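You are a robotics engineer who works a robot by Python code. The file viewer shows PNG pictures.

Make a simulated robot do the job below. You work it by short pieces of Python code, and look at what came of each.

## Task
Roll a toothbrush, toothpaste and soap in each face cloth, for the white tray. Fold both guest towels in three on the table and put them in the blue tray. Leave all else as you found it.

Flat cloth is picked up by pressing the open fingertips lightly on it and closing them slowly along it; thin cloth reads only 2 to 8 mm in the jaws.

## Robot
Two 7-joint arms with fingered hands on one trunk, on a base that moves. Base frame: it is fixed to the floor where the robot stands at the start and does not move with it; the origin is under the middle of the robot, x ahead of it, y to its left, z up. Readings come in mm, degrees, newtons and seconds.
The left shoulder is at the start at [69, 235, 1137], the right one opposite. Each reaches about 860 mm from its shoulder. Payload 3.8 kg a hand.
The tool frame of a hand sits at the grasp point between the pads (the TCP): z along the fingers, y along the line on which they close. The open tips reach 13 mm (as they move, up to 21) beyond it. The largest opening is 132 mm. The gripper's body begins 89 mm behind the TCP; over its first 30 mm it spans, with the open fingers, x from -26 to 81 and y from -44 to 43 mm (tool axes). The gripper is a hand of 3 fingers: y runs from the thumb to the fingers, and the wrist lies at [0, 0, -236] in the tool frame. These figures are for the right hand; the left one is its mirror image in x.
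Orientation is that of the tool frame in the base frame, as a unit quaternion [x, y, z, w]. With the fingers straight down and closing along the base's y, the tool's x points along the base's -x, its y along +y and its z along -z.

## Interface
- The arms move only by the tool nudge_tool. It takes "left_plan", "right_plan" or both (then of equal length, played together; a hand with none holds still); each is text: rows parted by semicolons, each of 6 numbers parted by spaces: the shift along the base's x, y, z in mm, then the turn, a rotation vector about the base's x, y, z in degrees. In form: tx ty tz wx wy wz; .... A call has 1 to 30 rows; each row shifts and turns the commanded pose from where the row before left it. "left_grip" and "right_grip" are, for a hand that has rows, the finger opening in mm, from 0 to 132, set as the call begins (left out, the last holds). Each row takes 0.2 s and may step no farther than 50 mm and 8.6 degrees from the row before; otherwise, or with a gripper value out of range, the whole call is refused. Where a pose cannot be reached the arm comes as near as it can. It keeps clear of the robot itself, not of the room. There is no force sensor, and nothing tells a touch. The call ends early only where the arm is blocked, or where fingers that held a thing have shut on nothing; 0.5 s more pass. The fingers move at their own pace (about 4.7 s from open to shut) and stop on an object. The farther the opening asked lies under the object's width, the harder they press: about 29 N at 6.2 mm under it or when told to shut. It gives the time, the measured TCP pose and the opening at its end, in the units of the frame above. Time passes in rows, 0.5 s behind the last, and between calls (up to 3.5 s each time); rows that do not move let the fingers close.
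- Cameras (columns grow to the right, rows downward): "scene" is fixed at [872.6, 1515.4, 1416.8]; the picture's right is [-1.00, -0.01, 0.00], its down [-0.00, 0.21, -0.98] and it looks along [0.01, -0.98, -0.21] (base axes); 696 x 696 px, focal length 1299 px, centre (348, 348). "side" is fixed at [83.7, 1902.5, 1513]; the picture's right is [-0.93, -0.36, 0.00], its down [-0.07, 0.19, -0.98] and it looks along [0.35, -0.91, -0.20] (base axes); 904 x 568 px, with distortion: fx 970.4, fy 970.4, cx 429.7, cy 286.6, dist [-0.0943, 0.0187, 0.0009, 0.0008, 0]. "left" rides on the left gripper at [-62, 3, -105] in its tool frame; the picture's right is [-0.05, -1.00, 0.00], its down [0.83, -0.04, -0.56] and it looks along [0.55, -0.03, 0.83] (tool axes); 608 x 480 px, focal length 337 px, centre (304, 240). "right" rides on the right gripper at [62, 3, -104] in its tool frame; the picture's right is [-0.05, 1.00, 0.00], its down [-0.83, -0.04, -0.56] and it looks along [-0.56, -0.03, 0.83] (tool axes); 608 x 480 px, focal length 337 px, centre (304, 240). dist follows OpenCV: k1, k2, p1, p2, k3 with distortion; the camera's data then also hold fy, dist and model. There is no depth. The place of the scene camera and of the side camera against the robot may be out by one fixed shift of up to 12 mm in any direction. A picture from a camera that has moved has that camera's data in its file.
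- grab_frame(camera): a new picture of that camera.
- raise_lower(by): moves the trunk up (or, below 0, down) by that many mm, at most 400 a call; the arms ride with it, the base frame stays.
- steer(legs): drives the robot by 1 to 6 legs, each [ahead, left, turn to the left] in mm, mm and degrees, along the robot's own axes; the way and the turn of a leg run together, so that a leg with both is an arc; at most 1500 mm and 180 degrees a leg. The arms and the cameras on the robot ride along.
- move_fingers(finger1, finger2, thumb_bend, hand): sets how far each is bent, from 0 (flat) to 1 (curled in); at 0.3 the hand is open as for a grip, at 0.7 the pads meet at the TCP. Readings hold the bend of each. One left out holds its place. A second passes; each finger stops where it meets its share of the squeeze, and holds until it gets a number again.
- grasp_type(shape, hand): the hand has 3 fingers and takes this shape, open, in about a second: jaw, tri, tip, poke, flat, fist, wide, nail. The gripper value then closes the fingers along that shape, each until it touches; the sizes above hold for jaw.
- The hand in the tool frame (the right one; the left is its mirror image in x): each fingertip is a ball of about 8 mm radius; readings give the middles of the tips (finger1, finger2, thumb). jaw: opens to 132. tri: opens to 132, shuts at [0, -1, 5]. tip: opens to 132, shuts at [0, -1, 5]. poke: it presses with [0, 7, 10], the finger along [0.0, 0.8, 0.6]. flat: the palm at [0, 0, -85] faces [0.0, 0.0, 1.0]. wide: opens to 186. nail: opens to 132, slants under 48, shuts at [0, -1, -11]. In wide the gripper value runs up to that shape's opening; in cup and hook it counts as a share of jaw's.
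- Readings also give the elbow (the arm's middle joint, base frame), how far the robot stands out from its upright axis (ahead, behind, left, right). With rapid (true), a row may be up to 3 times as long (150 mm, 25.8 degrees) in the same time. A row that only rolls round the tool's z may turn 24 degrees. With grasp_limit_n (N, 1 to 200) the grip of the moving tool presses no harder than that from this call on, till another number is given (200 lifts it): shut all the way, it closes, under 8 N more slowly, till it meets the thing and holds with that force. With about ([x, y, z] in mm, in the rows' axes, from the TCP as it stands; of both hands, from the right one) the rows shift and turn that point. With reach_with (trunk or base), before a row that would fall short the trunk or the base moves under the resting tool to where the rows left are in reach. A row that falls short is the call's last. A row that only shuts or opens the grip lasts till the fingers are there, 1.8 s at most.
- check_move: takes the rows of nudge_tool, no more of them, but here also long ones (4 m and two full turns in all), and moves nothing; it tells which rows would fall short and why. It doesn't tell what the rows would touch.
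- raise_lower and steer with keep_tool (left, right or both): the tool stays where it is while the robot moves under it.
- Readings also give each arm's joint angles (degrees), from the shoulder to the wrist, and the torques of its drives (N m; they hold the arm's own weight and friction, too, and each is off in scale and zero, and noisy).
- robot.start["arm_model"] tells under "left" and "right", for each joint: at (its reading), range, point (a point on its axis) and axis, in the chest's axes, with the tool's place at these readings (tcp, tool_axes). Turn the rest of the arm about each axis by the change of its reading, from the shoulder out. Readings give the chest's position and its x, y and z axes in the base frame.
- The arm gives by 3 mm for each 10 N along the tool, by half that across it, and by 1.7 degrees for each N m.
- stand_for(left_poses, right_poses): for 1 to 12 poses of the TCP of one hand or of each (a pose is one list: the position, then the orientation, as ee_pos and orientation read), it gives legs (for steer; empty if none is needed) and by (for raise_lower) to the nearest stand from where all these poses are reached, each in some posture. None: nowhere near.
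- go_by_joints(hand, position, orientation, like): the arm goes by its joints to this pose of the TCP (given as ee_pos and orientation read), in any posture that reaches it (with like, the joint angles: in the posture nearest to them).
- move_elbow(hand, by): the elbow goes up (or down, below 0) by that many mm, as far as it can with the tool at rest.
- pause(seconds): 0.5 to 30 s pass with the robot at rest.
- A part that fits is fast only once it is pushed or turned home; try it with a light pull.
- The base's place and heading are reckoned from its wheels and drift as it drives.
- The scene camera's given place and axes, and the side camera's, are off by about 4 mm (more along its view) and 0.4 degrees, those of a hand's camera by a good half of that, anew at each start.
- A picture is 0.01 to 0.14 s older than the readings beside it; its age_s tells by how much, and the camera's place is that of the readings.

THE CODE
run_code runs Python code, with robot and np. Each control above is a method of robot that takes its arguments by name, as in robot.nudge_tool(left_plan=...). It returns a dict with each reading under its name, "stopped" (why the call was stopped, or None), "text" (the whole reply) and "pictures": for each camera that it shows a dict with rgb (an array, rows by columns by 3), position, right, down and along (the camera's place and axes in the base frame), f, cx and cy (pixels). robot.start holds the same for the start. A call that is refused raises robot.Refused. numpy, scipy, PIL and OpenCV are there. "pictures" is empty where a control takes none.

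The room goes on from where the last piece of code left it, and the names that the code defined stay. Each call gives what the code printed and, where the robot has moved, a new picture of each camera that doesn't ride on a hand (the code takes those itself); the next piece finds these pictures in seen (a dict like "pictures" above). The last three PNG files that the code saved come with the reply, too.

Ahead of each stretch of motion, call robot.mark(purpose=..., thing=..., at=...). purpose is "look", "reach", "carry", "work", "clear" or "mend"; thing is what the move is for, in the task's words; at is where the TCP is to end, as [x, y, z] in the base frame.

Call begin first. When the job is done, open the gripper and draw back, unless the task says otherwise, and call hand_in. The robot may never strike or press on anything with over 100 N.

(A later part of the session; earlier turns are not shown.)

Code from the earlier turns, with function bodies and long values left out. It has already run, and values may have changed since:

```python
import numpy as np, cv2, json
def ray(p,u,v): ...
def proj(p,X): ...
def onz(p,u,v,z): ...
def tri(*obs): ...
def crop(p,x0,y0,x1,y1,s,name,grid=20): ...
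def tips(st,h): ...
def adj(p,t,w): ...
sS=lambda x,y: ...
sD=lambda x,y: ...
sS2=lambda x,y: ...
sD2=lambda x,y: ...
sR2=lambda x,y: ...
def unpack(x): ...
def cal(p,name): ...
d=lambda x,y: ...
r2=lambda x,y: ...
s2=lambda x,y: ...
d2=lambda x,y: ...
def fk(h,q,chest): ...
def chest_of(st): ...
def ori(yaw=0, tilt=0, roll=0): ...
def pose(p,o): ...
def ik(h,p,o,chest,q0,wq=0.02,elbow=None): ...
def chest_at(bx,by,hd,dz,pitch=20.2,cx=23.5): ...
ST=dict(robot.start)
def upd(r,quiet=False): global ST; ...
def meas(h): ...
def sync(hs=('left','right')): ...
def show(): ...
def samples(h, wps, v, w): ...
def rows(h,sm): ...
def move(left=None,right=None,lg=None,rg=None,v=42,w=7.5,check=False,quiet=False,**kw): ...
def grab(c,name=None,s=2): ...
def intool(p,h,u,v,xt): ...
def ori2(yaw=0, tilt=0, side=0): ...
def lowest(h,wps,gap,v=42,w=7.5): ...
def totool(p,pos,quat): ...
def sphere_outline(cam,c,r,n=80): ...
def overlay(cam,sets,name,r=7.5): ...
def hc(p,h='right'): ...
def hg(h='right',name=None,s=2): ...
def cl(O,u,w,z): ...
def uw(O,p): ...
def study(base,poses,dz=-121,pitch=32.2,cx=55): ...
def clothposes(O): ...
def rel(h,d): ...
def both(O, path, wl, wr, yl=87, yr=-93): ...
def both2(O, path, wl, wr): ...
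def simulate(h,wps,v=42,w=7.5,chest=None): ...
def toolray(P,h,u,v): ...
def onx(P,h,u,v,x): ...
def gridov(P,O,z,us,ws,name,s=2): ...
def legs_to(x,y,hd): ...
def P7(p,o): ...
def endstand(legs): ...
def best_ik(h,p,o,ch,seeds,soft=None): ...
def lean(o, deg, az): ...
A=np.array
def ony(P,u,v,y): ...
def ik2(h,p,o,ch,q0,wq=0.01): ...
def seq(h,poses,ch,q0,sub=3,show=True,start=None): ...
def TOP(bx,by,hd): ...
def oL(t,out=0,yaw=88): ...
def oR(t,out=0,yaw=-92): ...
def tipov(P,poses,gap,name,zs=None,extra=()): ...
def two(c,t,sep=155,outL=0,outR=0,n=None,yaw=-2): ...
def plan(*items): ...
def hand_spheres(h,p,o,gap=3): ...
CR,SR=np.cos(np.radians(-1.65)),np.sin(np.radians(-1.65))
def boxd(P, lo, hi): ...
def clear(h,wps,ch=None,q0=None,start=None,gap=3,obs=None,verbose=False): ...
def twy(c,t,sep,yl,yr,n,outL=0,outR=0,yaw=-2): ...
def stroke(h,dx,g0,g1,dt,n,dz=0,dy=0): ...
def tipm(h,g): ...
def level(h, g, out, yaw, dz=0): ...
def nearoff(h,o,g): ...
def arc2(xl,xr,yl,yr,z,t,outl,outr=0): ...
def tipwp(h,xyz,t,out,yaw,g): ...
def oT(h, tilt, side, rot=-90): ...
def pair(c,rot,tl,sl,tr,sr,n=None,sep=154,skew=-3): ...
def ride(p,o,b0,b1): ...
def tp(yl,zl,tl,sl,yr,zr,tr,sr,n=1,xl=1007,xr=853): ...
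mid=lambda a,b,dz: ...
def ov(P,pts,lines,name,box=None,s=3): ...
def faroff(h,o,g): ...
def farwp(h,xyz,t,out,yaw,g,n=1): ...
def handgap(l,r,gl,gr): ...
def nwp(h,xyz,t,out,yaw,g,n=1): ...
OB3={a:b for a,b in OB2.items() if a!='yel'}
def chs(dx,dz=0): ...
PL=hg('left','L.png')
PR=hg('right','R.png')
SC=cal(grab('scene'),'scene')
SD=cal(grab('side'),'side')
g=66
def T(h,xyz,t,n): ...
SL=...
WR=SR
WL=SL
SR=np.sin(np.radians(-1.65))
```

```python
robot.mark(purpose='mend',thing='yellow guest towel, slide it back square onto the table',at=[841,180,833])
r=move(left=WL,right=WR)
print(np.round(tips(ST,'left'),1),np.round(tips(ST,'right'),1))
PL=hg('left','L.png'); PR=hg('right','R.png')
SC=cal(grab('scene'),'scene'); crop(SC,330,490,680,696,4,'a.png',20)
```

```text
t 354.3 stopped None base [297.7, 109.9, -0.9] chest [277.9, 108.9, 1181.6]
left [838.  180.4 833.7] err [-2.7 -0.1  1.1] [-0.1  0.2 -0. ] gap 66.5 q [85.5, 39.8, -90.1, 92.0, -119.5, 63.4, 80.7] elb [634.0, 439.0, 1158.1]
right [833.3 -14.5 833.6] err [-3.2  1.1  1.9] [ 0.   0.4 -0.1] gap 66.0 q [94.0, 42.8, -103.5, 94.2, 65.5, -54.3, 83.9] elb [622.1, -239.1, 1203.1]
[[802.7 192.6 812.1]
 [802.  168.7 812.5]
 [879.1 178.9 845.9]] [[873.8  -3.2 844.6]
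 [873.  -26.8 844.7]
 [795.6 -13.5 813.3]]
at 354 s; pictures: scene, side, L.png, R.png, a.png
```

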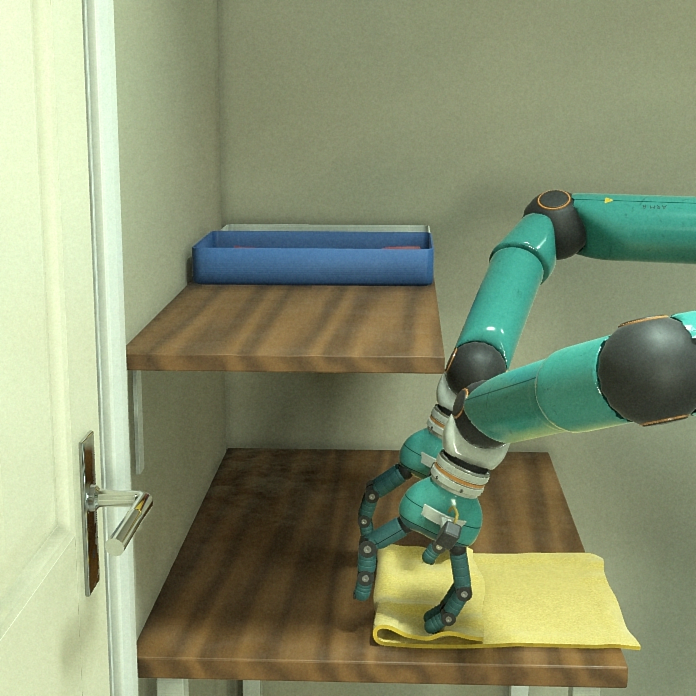

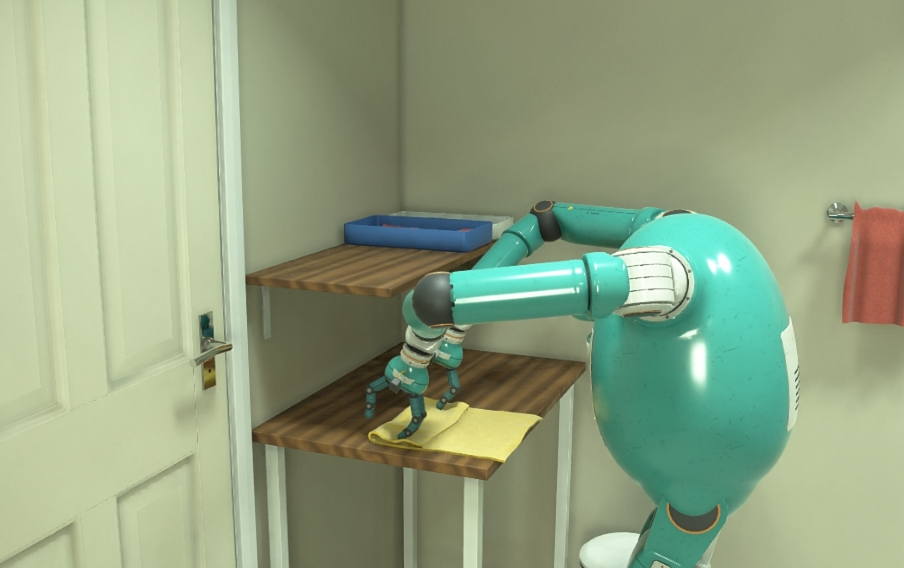

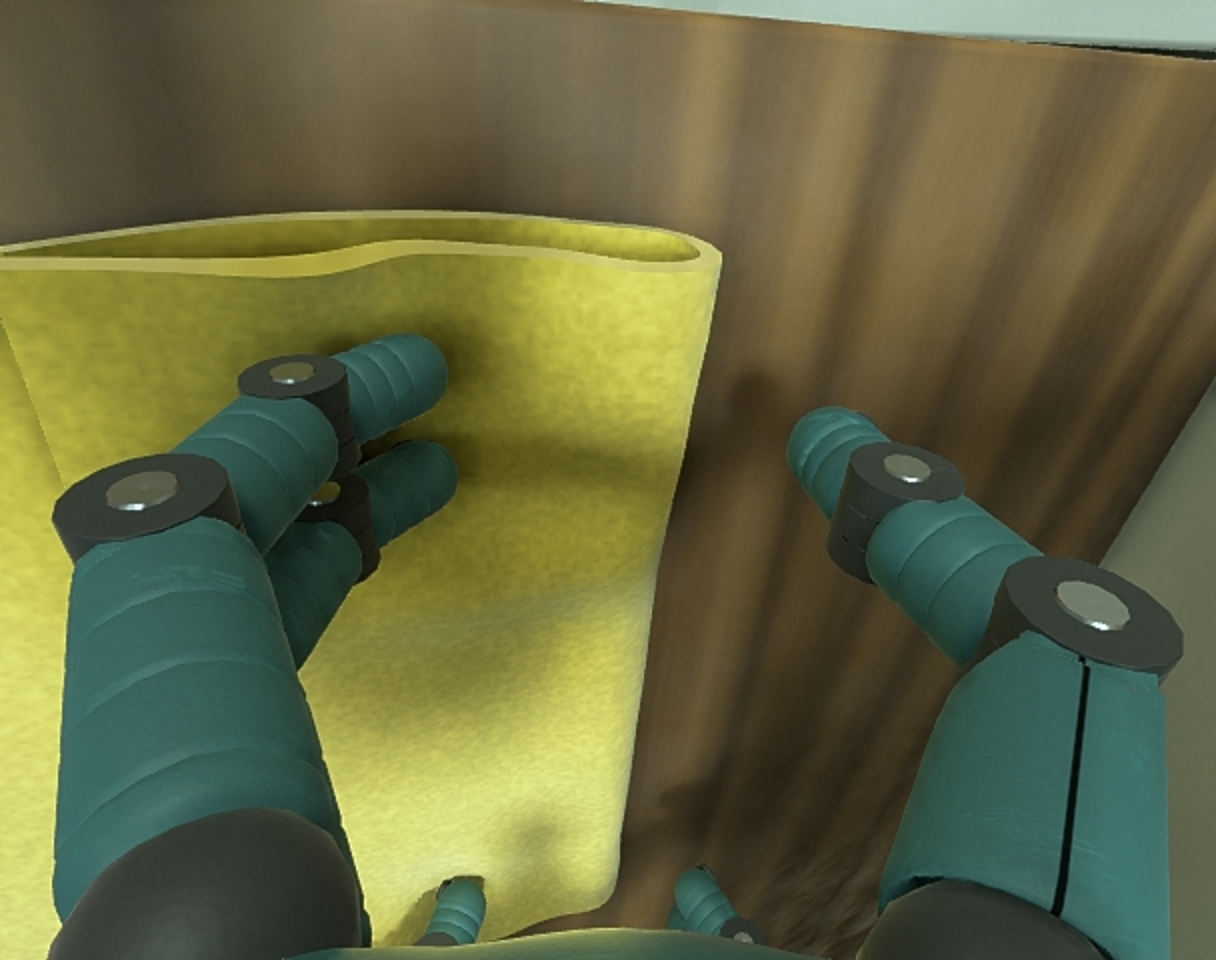

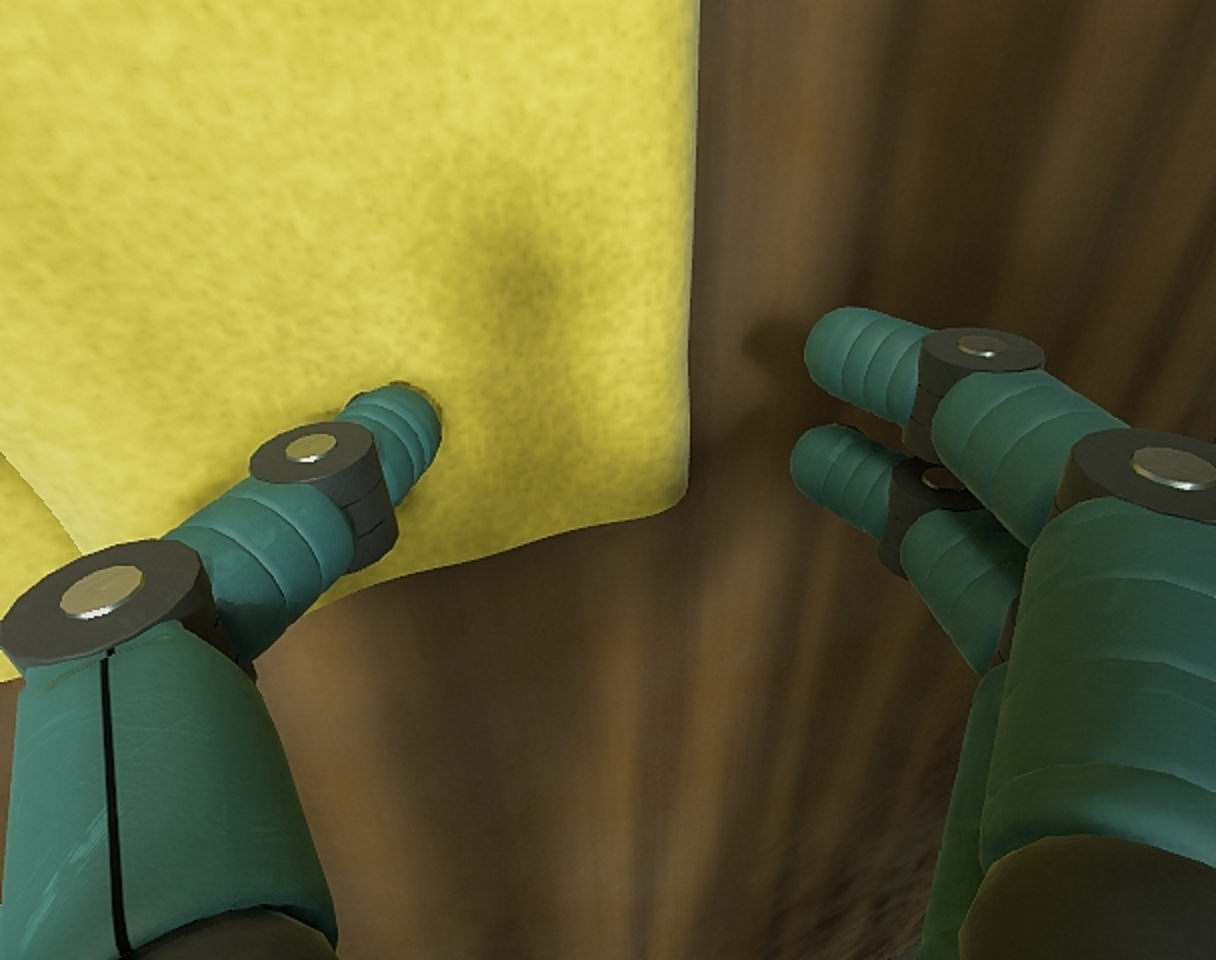

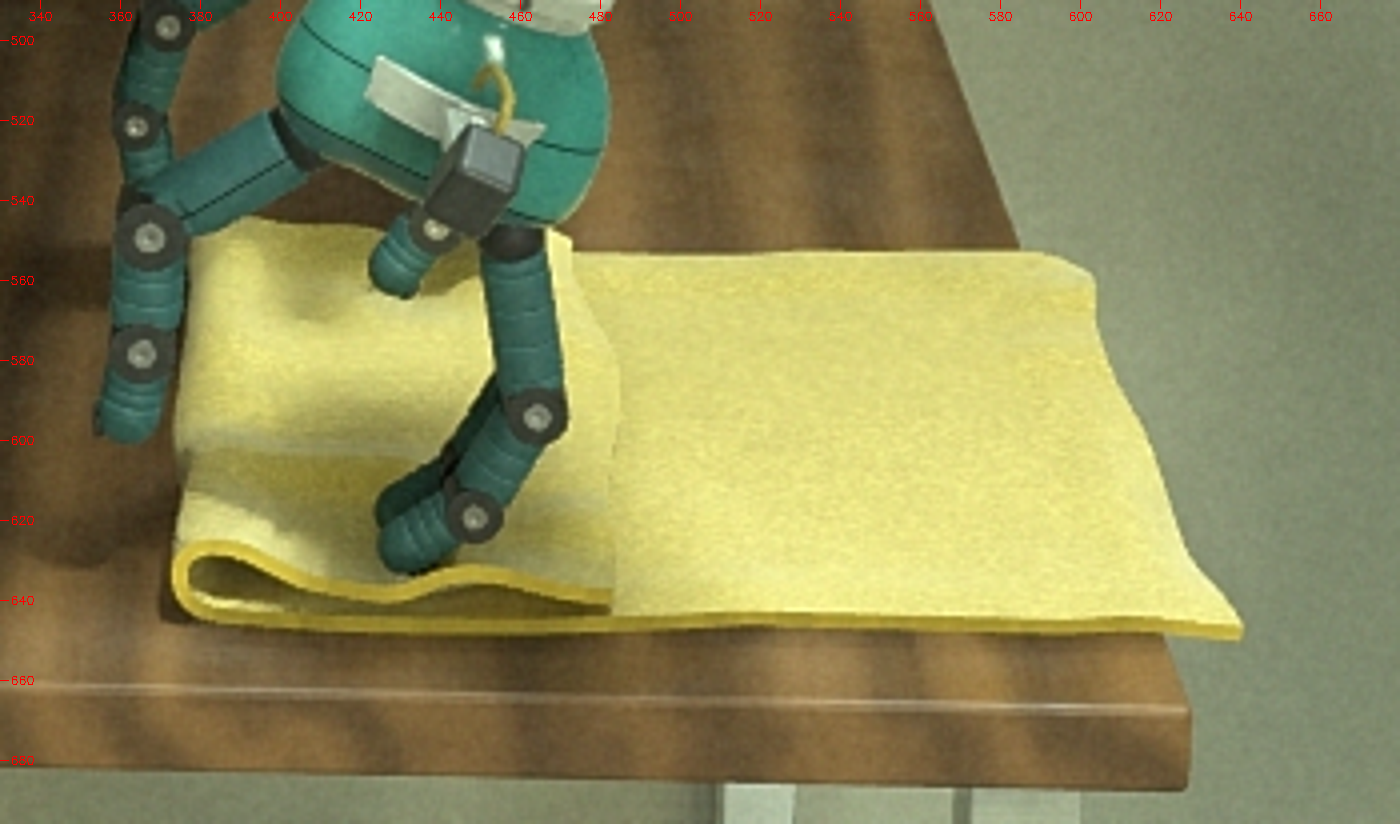

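```python
WL=[T('left',(789,181,812),23,3),T('left',(788,181,824),23,1),T('left',(765,184,838),27,1),T('left',(722,188,838),33,2)]
WR=[T('right',(783,-15,812),23,3),T('right',(782,-15,824),23,1),T('right',(759,-17,838),27,1),T('right',(716,-19,838),33,2)]
r=move(left=WL,right=WR)
SC=cal(grab('scene'),'scene'); crop(SC,330,490,680,696,4,'a.png',20)
robot.mark(purpose='reach',thing='yellow guest towel, near edge for the second fold',at=[588,190,812])
r=robot.steer(legs=[[-130,0,0]]); print(r['stopped']); upd(r); sync()
print(np.round(tips(ST,'left'),1),np.round(tips(ST,'right'),1))
PL=hg('left','L.png'); PR=hg('right','R.png')
```

```text
t 356.3 stopped None base [297.8, 109.9, -0.9] chest [280.2, 108.7, 1181.0]
left [752.9 188.3 865.2] err [-0.6  0.7  0.3] [-0.3 -0.2 -0. ] gap 67.2 q [85.1, 46.7, -92.6, 121.0, -139.5, 76.1, 104.7] elb [623.2, 474.2, 1166.0]
right [747.3 -18.9 864. ] err [-1.2  0.5 -0.2] [0.2 0.1 0.2] gap 66.5 q [95.3, 49.6, -106.0, 123.2, 41.5, -68.0, 111.2] elb [607.9, -271.1, 1218.0]
None
t 358.2 stopped None base [164.8, 110.9, -1.0] chest [150.8, 111.3, 1181.1]
left [622.9 192.3 864. ] err [-130.6    4.7   -0.9] [-0.3 -0.1  0.2] gap 67.0 q [85.0, 46.6, -92.6, 120.9, -139.4, 76.0, 104.6] elb [491.9, 477.9, 1166.1]
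right [618.2 -15.4 862.8] err [-130.3    4.    -1.4] [0.1 0.1 0.4] gap 66.5 q [95.1, 49.6, -106.0, 123.2, 41.2, -68.0, 111.3] elb [479.8, -267.0, 1217.0]
[[590.8 204.6 836.7]
 [591.2 180.6 837.4]
 [661.1 191.1 883.4]] [[656.   -3.8 880.8]
 [655.4 -27.4 880.8]
 [584.8 -14.7 836.1]]
at 358 s; pictures: scene, side, a.png, L.png, R.png
```

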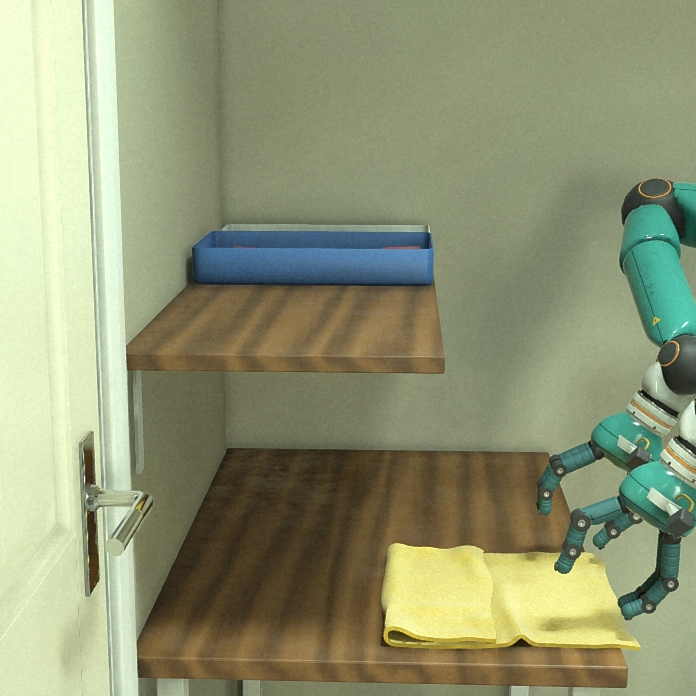

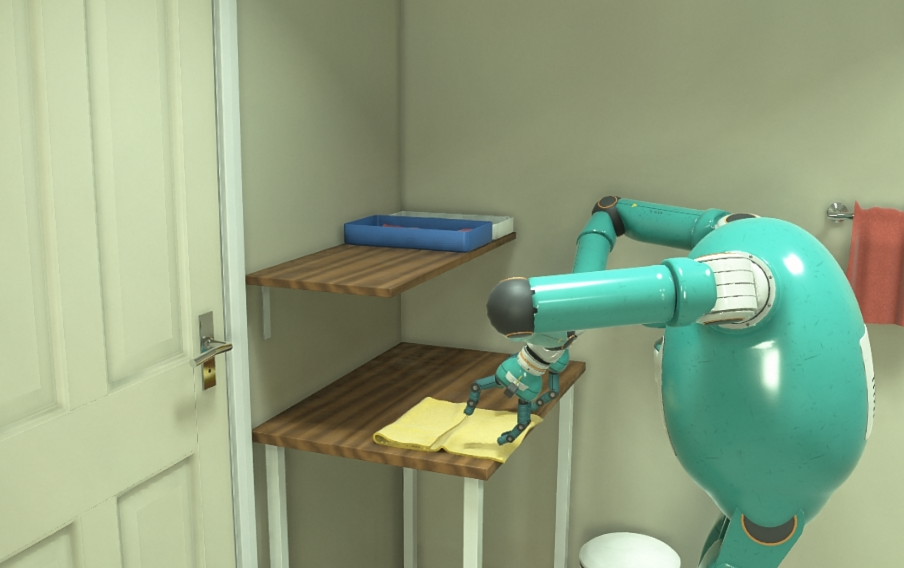

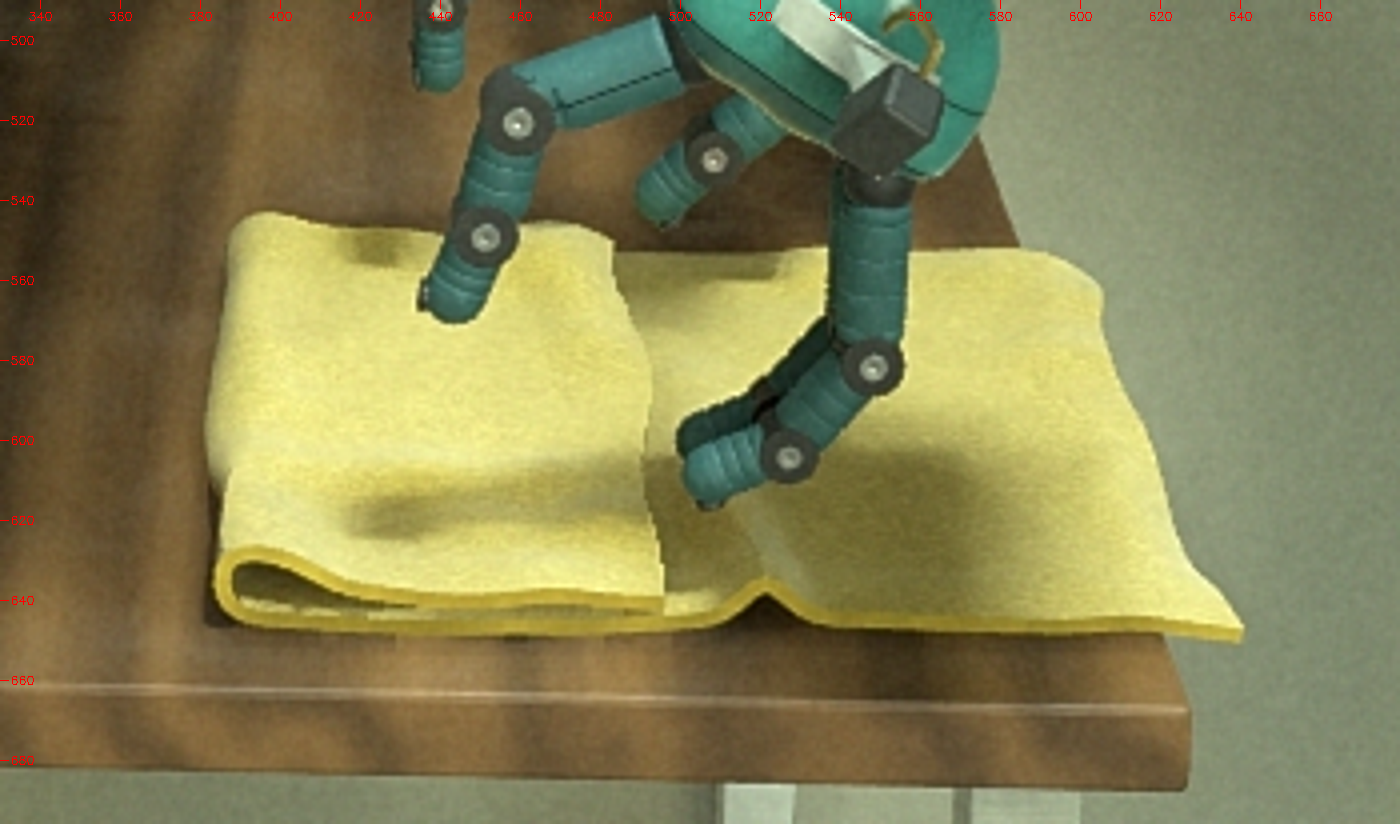

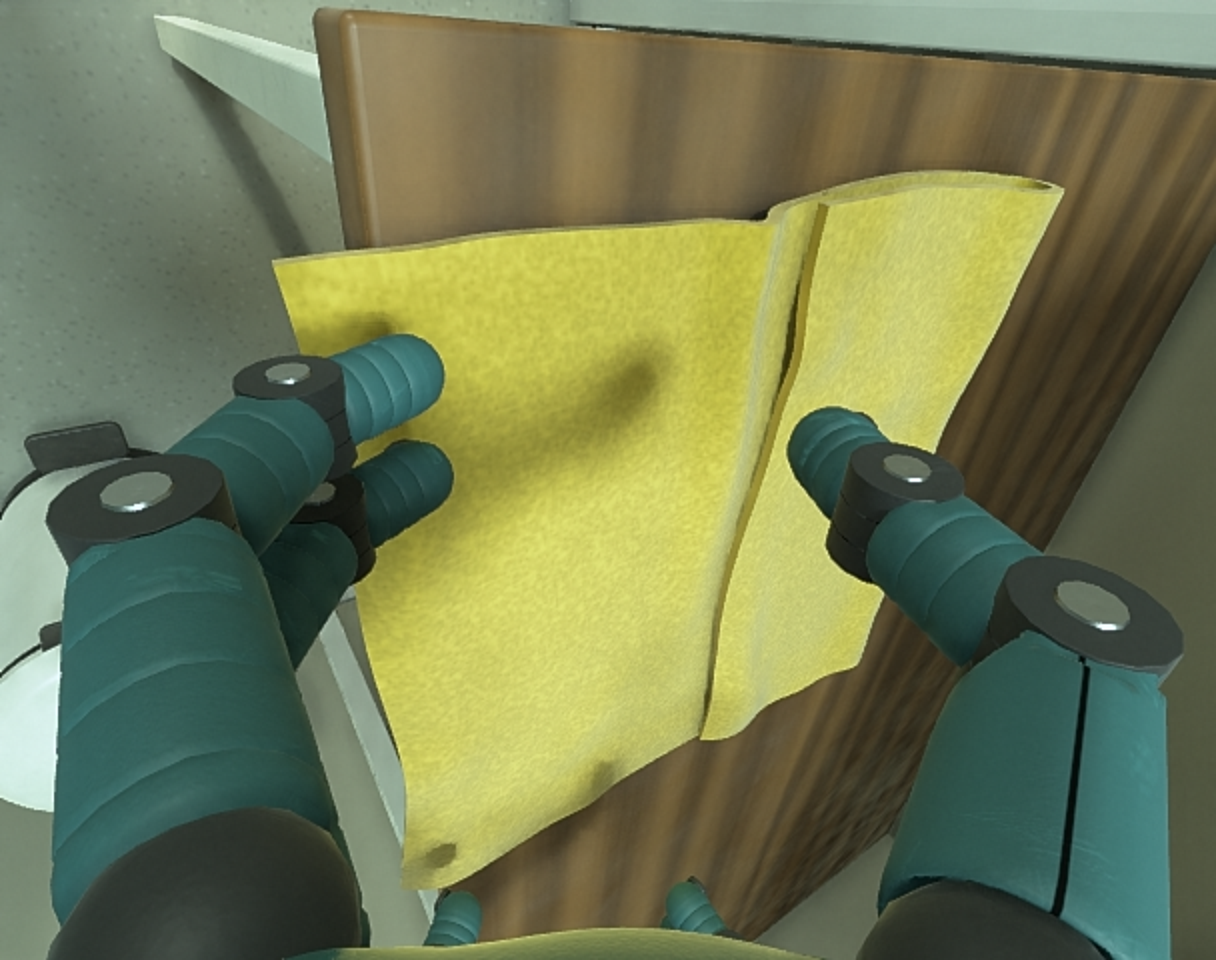

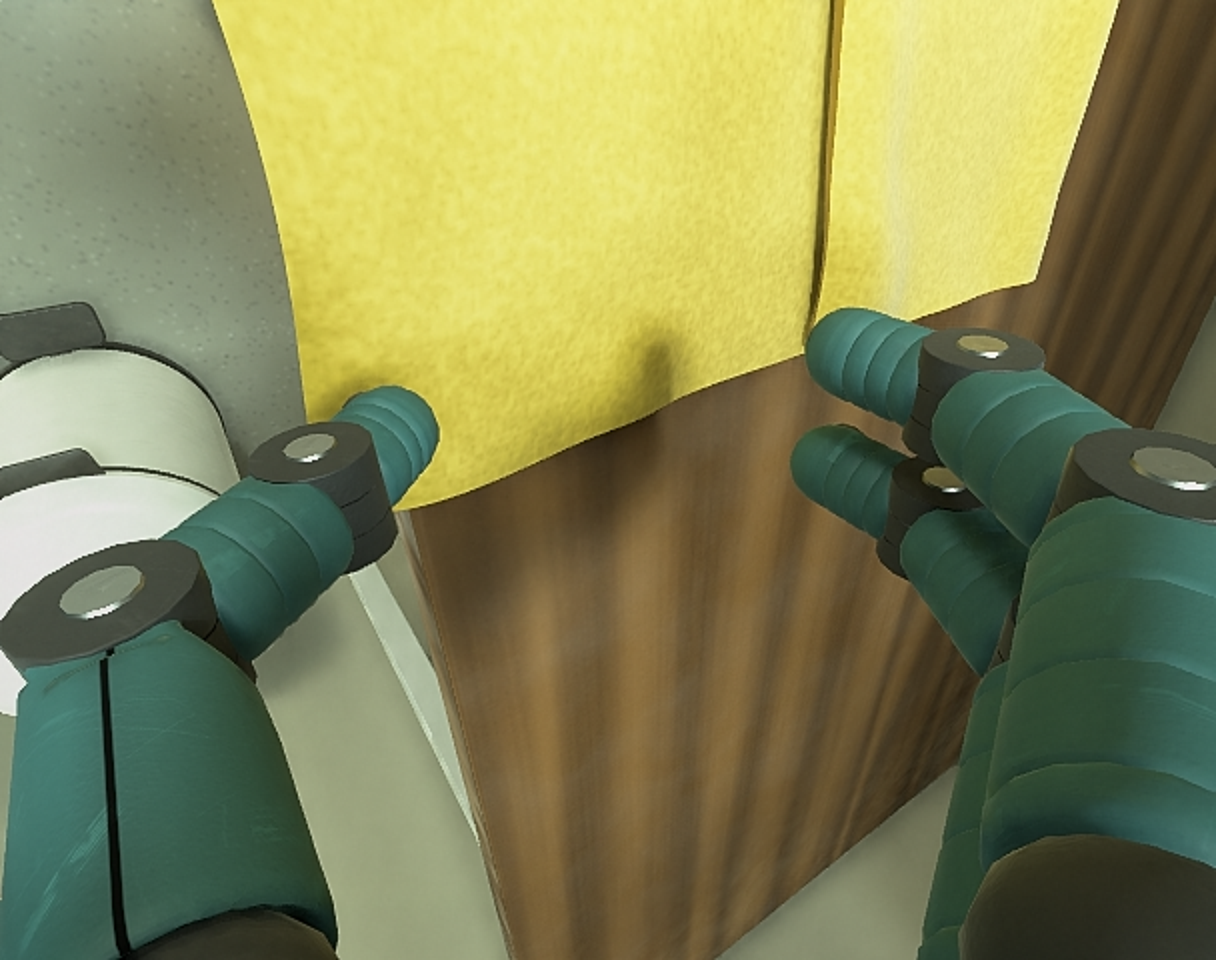

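```python
print('table corner',np.round(onz(PL,174.5,10,800.8),1),'edge',np.round(onz(PL,184,118,800.8),1))
print('NL',np.round(onz(PL,137,131,804),1),[np.round(onz(PL,*uv,804),1).tolist() for uv in [(149,172),(180,300),(200,380),(201,443)]])
print('L side',[np.round(onz(PL,*uv,805),1).tolist() for uv in [(200,124),(300,114),(370,110)]])
print('flap',np.round(onz(PL,413,103,809.5),1),np.round(onz(PL,353,369,809.5),1),'apex',np.round(onz(PL,531,95,815),1),np.round(onz(PL,429,332,815),1))
print('R: table',np.round(onz(PR,208,262,800.8),1),np.round(onz(PR,255,470,800.8),1),'edge',[np.round(onz(PR,*uv,802),1).tolist() for uv in [(108,2),(135,95),(152,205)]],'side',[np.round(onz(PR,*uv,805),1).tolist() for uv in [(205,254),(300,216),(398,178)]])
print('apex',np.round(onz(PR,518,140,815),1),np.round(onz(PR,558,2,815),1),'flap edge',np.round(onz(PR,422,2,809.5),1),np.round(onz(PR,411,150,809.5),1))
print('NR tri',tri((PL,201,443),(cal(seen['scene'],'scene'),605,563)))
```

```text
table corner [602.3 258.1 800.8] edge [599.7 219.7 800.8]
NL [579.7 217.7 804. ] [[580.6, 200.0, 804.0], [581.0, 123.1, 804.0], [581.9, 45.3, 804.0], [571.9, -34.9, 804.0]]
L side [[604.9, 217.7, 805.0], [656.1, 216.5, 805.0], [703.9, 213.8, 805.0]]
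flap [734.2 216.  809.5] [730.7 -49.1 809.5] apex [863.3 211.8 815. ] [846.9 -56.6 815. ]
R: table [590.9 -62.8 800.8] [ 580.8 -303.2  800.8] edge [[582.3, 51.7, 802.0], [581.4, 22.9, 802.0], [574.0, -21.8, 802.0]] side [[589.7, -54.4, 805.0], [647.5, -53.3, 805.0], [726.6, -52.7, 805.0]]
apex [852.  -52.7 815. ] [849.9  39.4 815. ] flap edge [725.6  45.1 809.5] [730.9 -33.  809.5]
NR tri (array([571.6, -49.4, 794.3]), [array([-2., -2.]), array([-0.8, -1.8])])
at 358 s; pictures: none, as the robot has not moved
```

```python
g=66
def Fw(h,xyz,n,t=33): return farwp(h,xyz,t,0,89 if h=='left' else -91,g,n)
WL=[Fw('left',(626,191,852),2),Fw('left',(621,190,820),2),Fw('left',(620,190,809.5),1),Fw('left',(606,190,809.3),3)]
WR=[Fw('right',(618,-18,852),2),Fw('right',(613,-21,820),2),Fw('right',(612,-21,809),1),Fw('right',(599,-21,808.8),3)]
clear('left',WL,gap=g,obs=OB3); clear('right',WR,gap=g,obs=OB3)
rr=move(left=WL,right=WR,check=True)
if 'every row is in reach' in rr['text']:
    robot.mark(purpose='work',thing='yellow guest towel, draw the near edge out to pinch it',at=[float(v) for v in np.round(WL[-1][0])])
    r=move(left=WL,right=WR)
    print(np.round(tips(ST,'left'),1),np.round(tips(ST,'right'),1))
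    PL=hg('left','L.png'); PR=hg('right','R.png')
    SC=cal(grab('scene'),'scene'); crop(SC,346,490,696,696,4,'a.png',20)
```

```text
l [589. 192. 833.] step 23/0.2 e 0.0 m 18 [  81.   44.  -95.  124. -146.   79.  110.] el [ 491.  473. 1139.] {'table': 24}
  l [584. 191. 801.] step 16/0.0 e 0.0 m 15 [  83.   41. -103.  121. -149.   76.  115.] el [ 497.  457. 1138.] {'table': 10}
  l [583. 191. 791.] step 11/0.0 e 0.0 m 15 [  86.   39. -108.  120. -149.   73.  120.] el [ 503.  444. 1148.] {'table': 0}
  l [569. 191. 791.] step 5/0.0 e 0.0 m 15 [  93.   36. -117.  122. -149.   71.  130.] el [ 514.  415. 1178.] {'table': 0}
  r [581. -17. 834.] step 24/0.2 e 0.0 m 17 [  91.   48. -108.  127.   34.  -73.  118.] el [ 482. -266. 1190.] {'table': 24}
  r [576. -20. 802.] step 16/0.0 e 0.0 m 19 [  87.   46. -110.  125.   29.  -72.  119.] el [ 482. -263. 1165.] {'table': 11}
  r [575. -20. 791.] step 11/0.0 e 0.0 m 20 [  85.   45. -110.  124.   28.  -72.  120.] el [ 481. -261. 1157.] {'table': 0}
  r [562. -20. 791.] step 4/0.0 e 0.0 m 18 [  85.   45. -111.  126.   27.  -74.  121.] el [ 481. -262. 1153.] {'table': 0}
8 rows: every row is in reach
left fingertips at the last pose, as now bent (base frame): [[537.0, 203.0, 764.0], [536.0, 179.0, 765.0], [606.0, 190.0, 811.0]]
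right fingertips at the last pose, as now bent (base frame): [[599.0, -9.0, 810.0], [598.0, -33.0, 810.0], [528.0, -20.0, 766.0]]
t 360.2 stopped None base [164.5, 110.9, -1.0] chest [150.4, 111.5, 1181.0]
left [568.1 190.1 791.1] err [-0.5 -0.5  0.5] [-0.3 -0.1  0.2] gap 67.5 q [75.8, 41.2, -98.4, 122.4, -153.0, 80.0, 112.8] elb [485.0, 467.1, 1104.0]
right [562.1 -20.2 792.3] err [0.5 0.2 1.2] [ 0.3 -0.2 -0.2] gap 68.2 q [84.4, 45.0, -110.1, 125.8, 26.7, -74.5, 120.8] elb [478.9, -262.9, 1152.0]
[[536.  202.4 763.8]
 [536.4 178.4 764.5]
 [606.3 188.9 810.5]] [[601.   -9.3 811.9]
 [600.9 -33.7 811.5]
 [528.8 -19.1 765.4]]
at 360 s; pictures: scene, side, L.png, R.png, a.png
```

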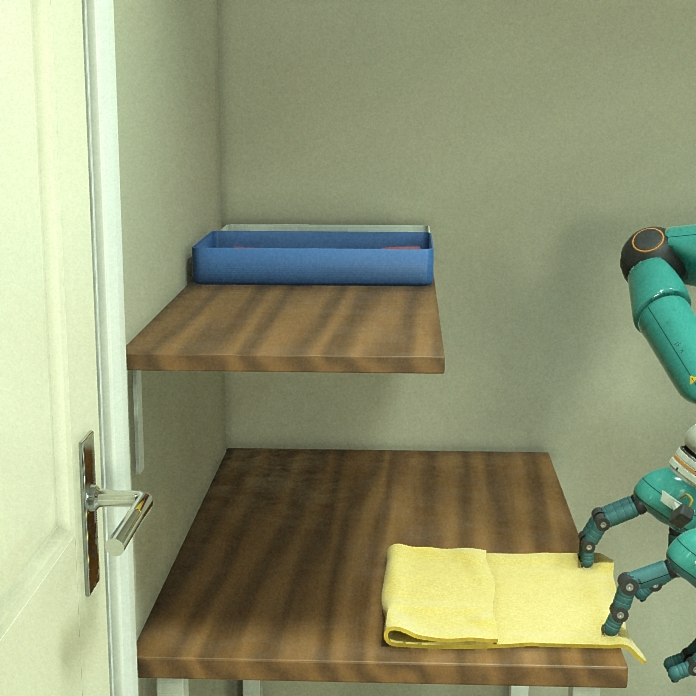

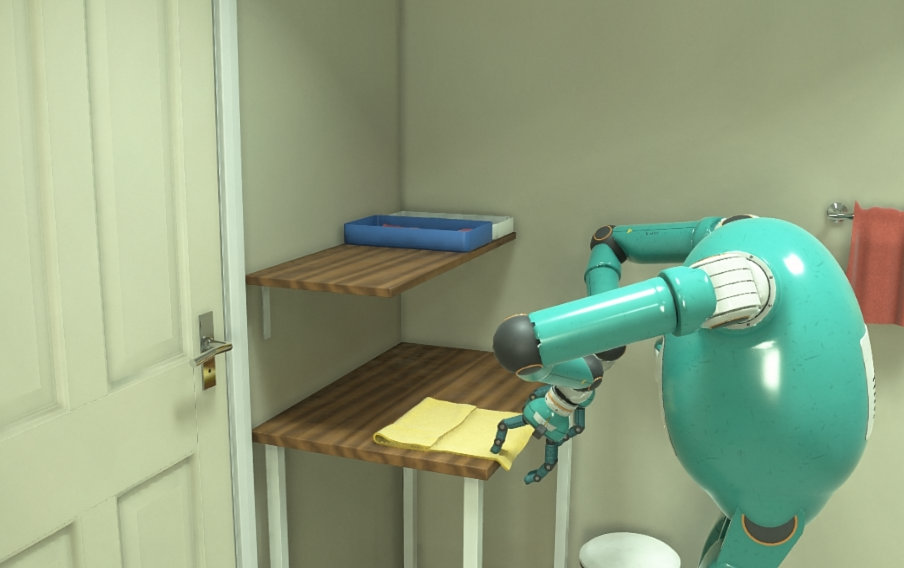

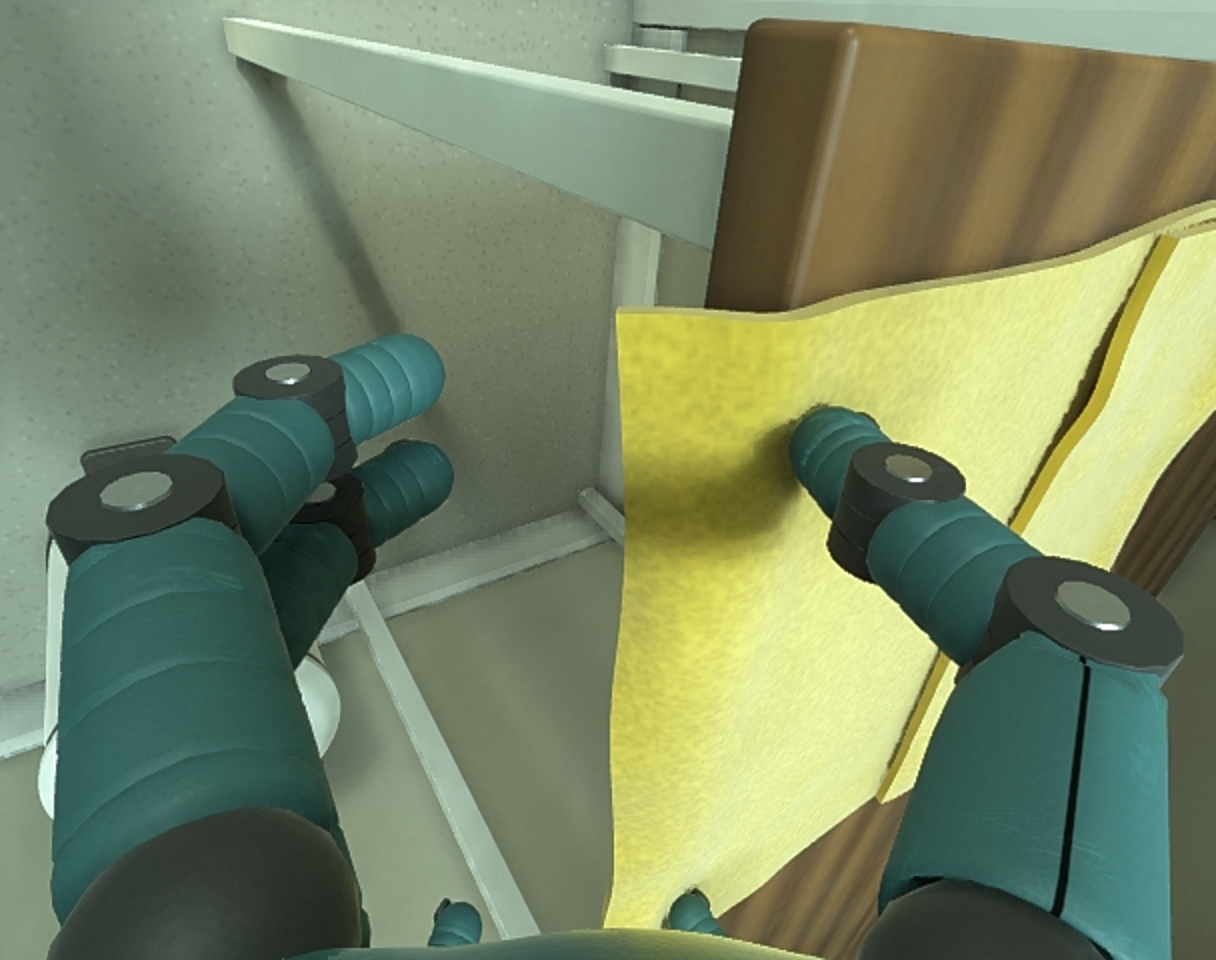

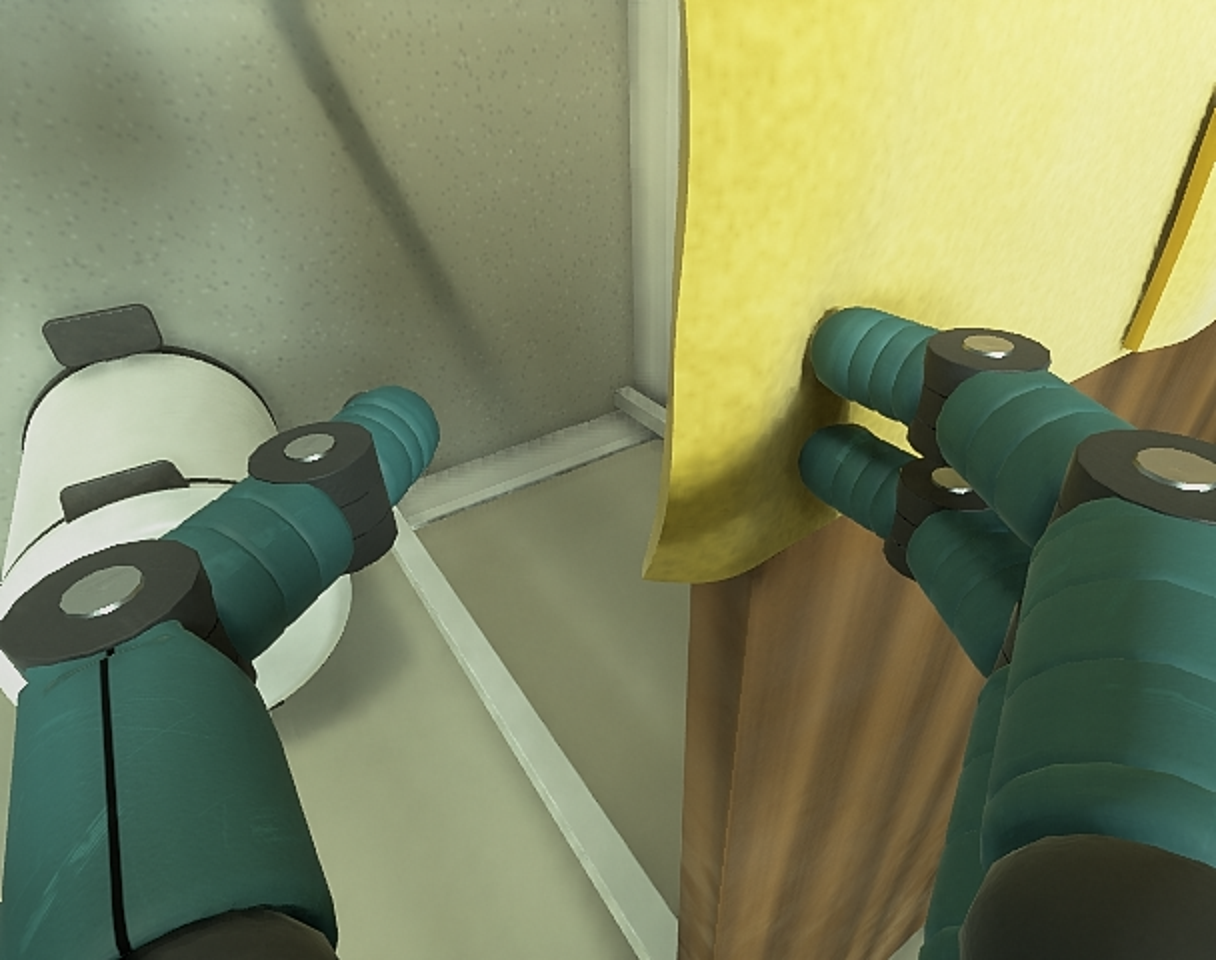

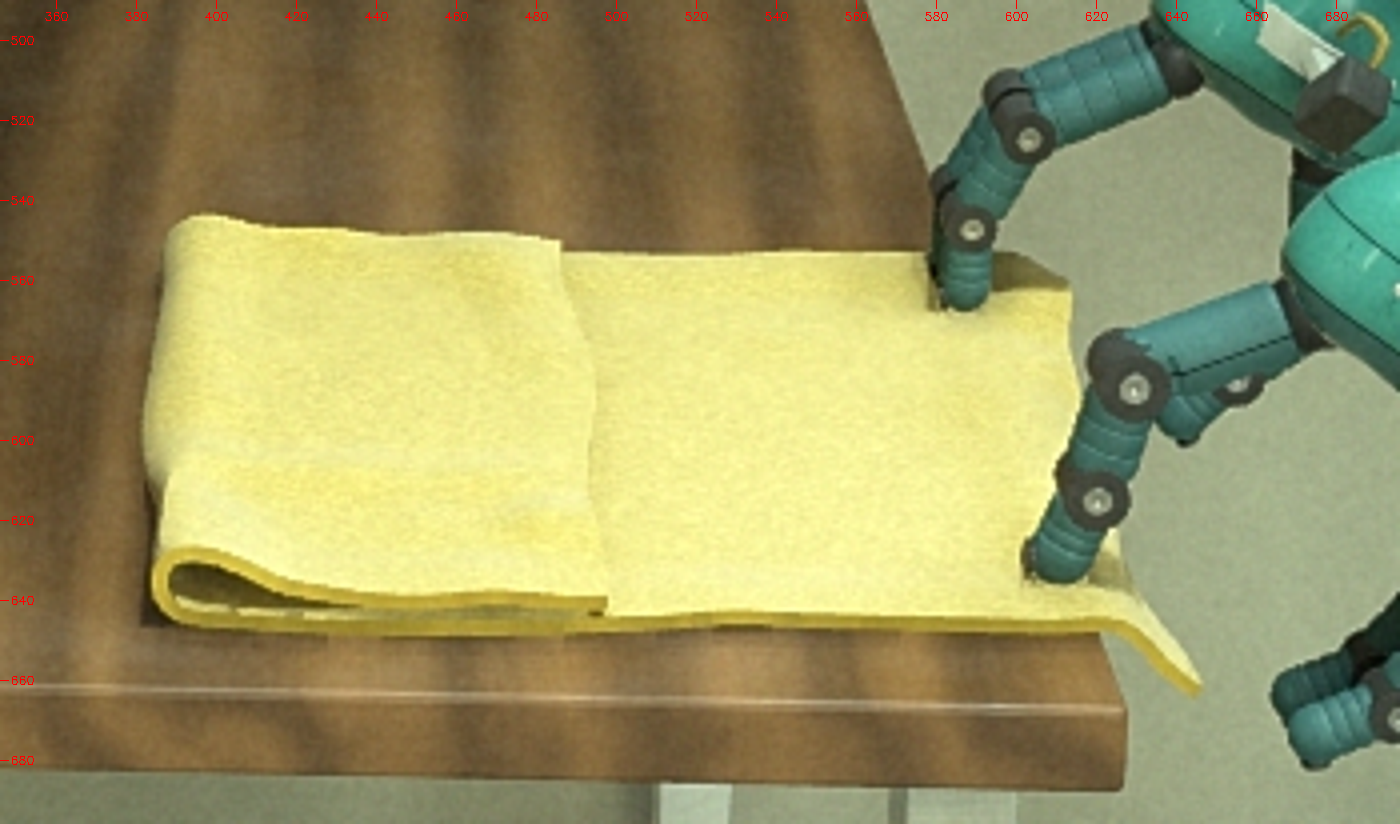

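```python
def Nw(h,xyz,g,t=34,n=1): return nwp(h,xyz,t,0,89 if h=='left' else -91,g,n)
robot.mark(purpose='reach',thing='yellow guest towel, near edge',at=[592,190,814])
WL=[Nw('left',(541,190,770),66,34),Nw('left',(564,190,769),66,35),Nw('left',(582,190,770),66,35)]
WR=[Nw('right',(534,-20,772),66,33),Nw('right',(557,-20,773),66,33),Nw('right',(575,-20,774),66,33)]
r=move(left=WL,right=WR)
print(np.round(tips(ST,'left'),1),np.round(tips(ST,'right'),1))
PL=hg('left','L.png'); PR=hg('right','R.png')
SC=cal(grab('scene'),'scene'); crop(SC,546,520,696,696,6,'a.png',20)
```

```text
t 361.5 stopped None base [164.5, 110.9, -1.0] chest [150.4, 111.5, 1181.0]
left [612.4 189.7 798. ] err [-0.1  0.1  0.1] [0.2 0.1 0.1] gap 66.5 q [78.2, 41.5, -97.6, 116.4, -151.0, 75.3, 109.2] elb [489.0, 465.2, 1117.2]
right [606.8 -20.8 800.4] err [-0.7 -0.4  0.2] [ 0.1  0.1 -0.2] gap 66.0 q [87.5, 45.9, -108.9, 119.1, 32.1, -67.5, 115.3] elb [481.9, -262.0, 1168.9]
[[581.1 202.2 769.9]
 [581.5 178.2 770.4]
 [648.9 189.5 818.5]] [[644.9  -8.9 818.2]
 [643.  -33.2 817.7]
 [573.4 -19.8 773.7]]
at 361 s; pictures: scene, side, L.png, R.png, a.png
```

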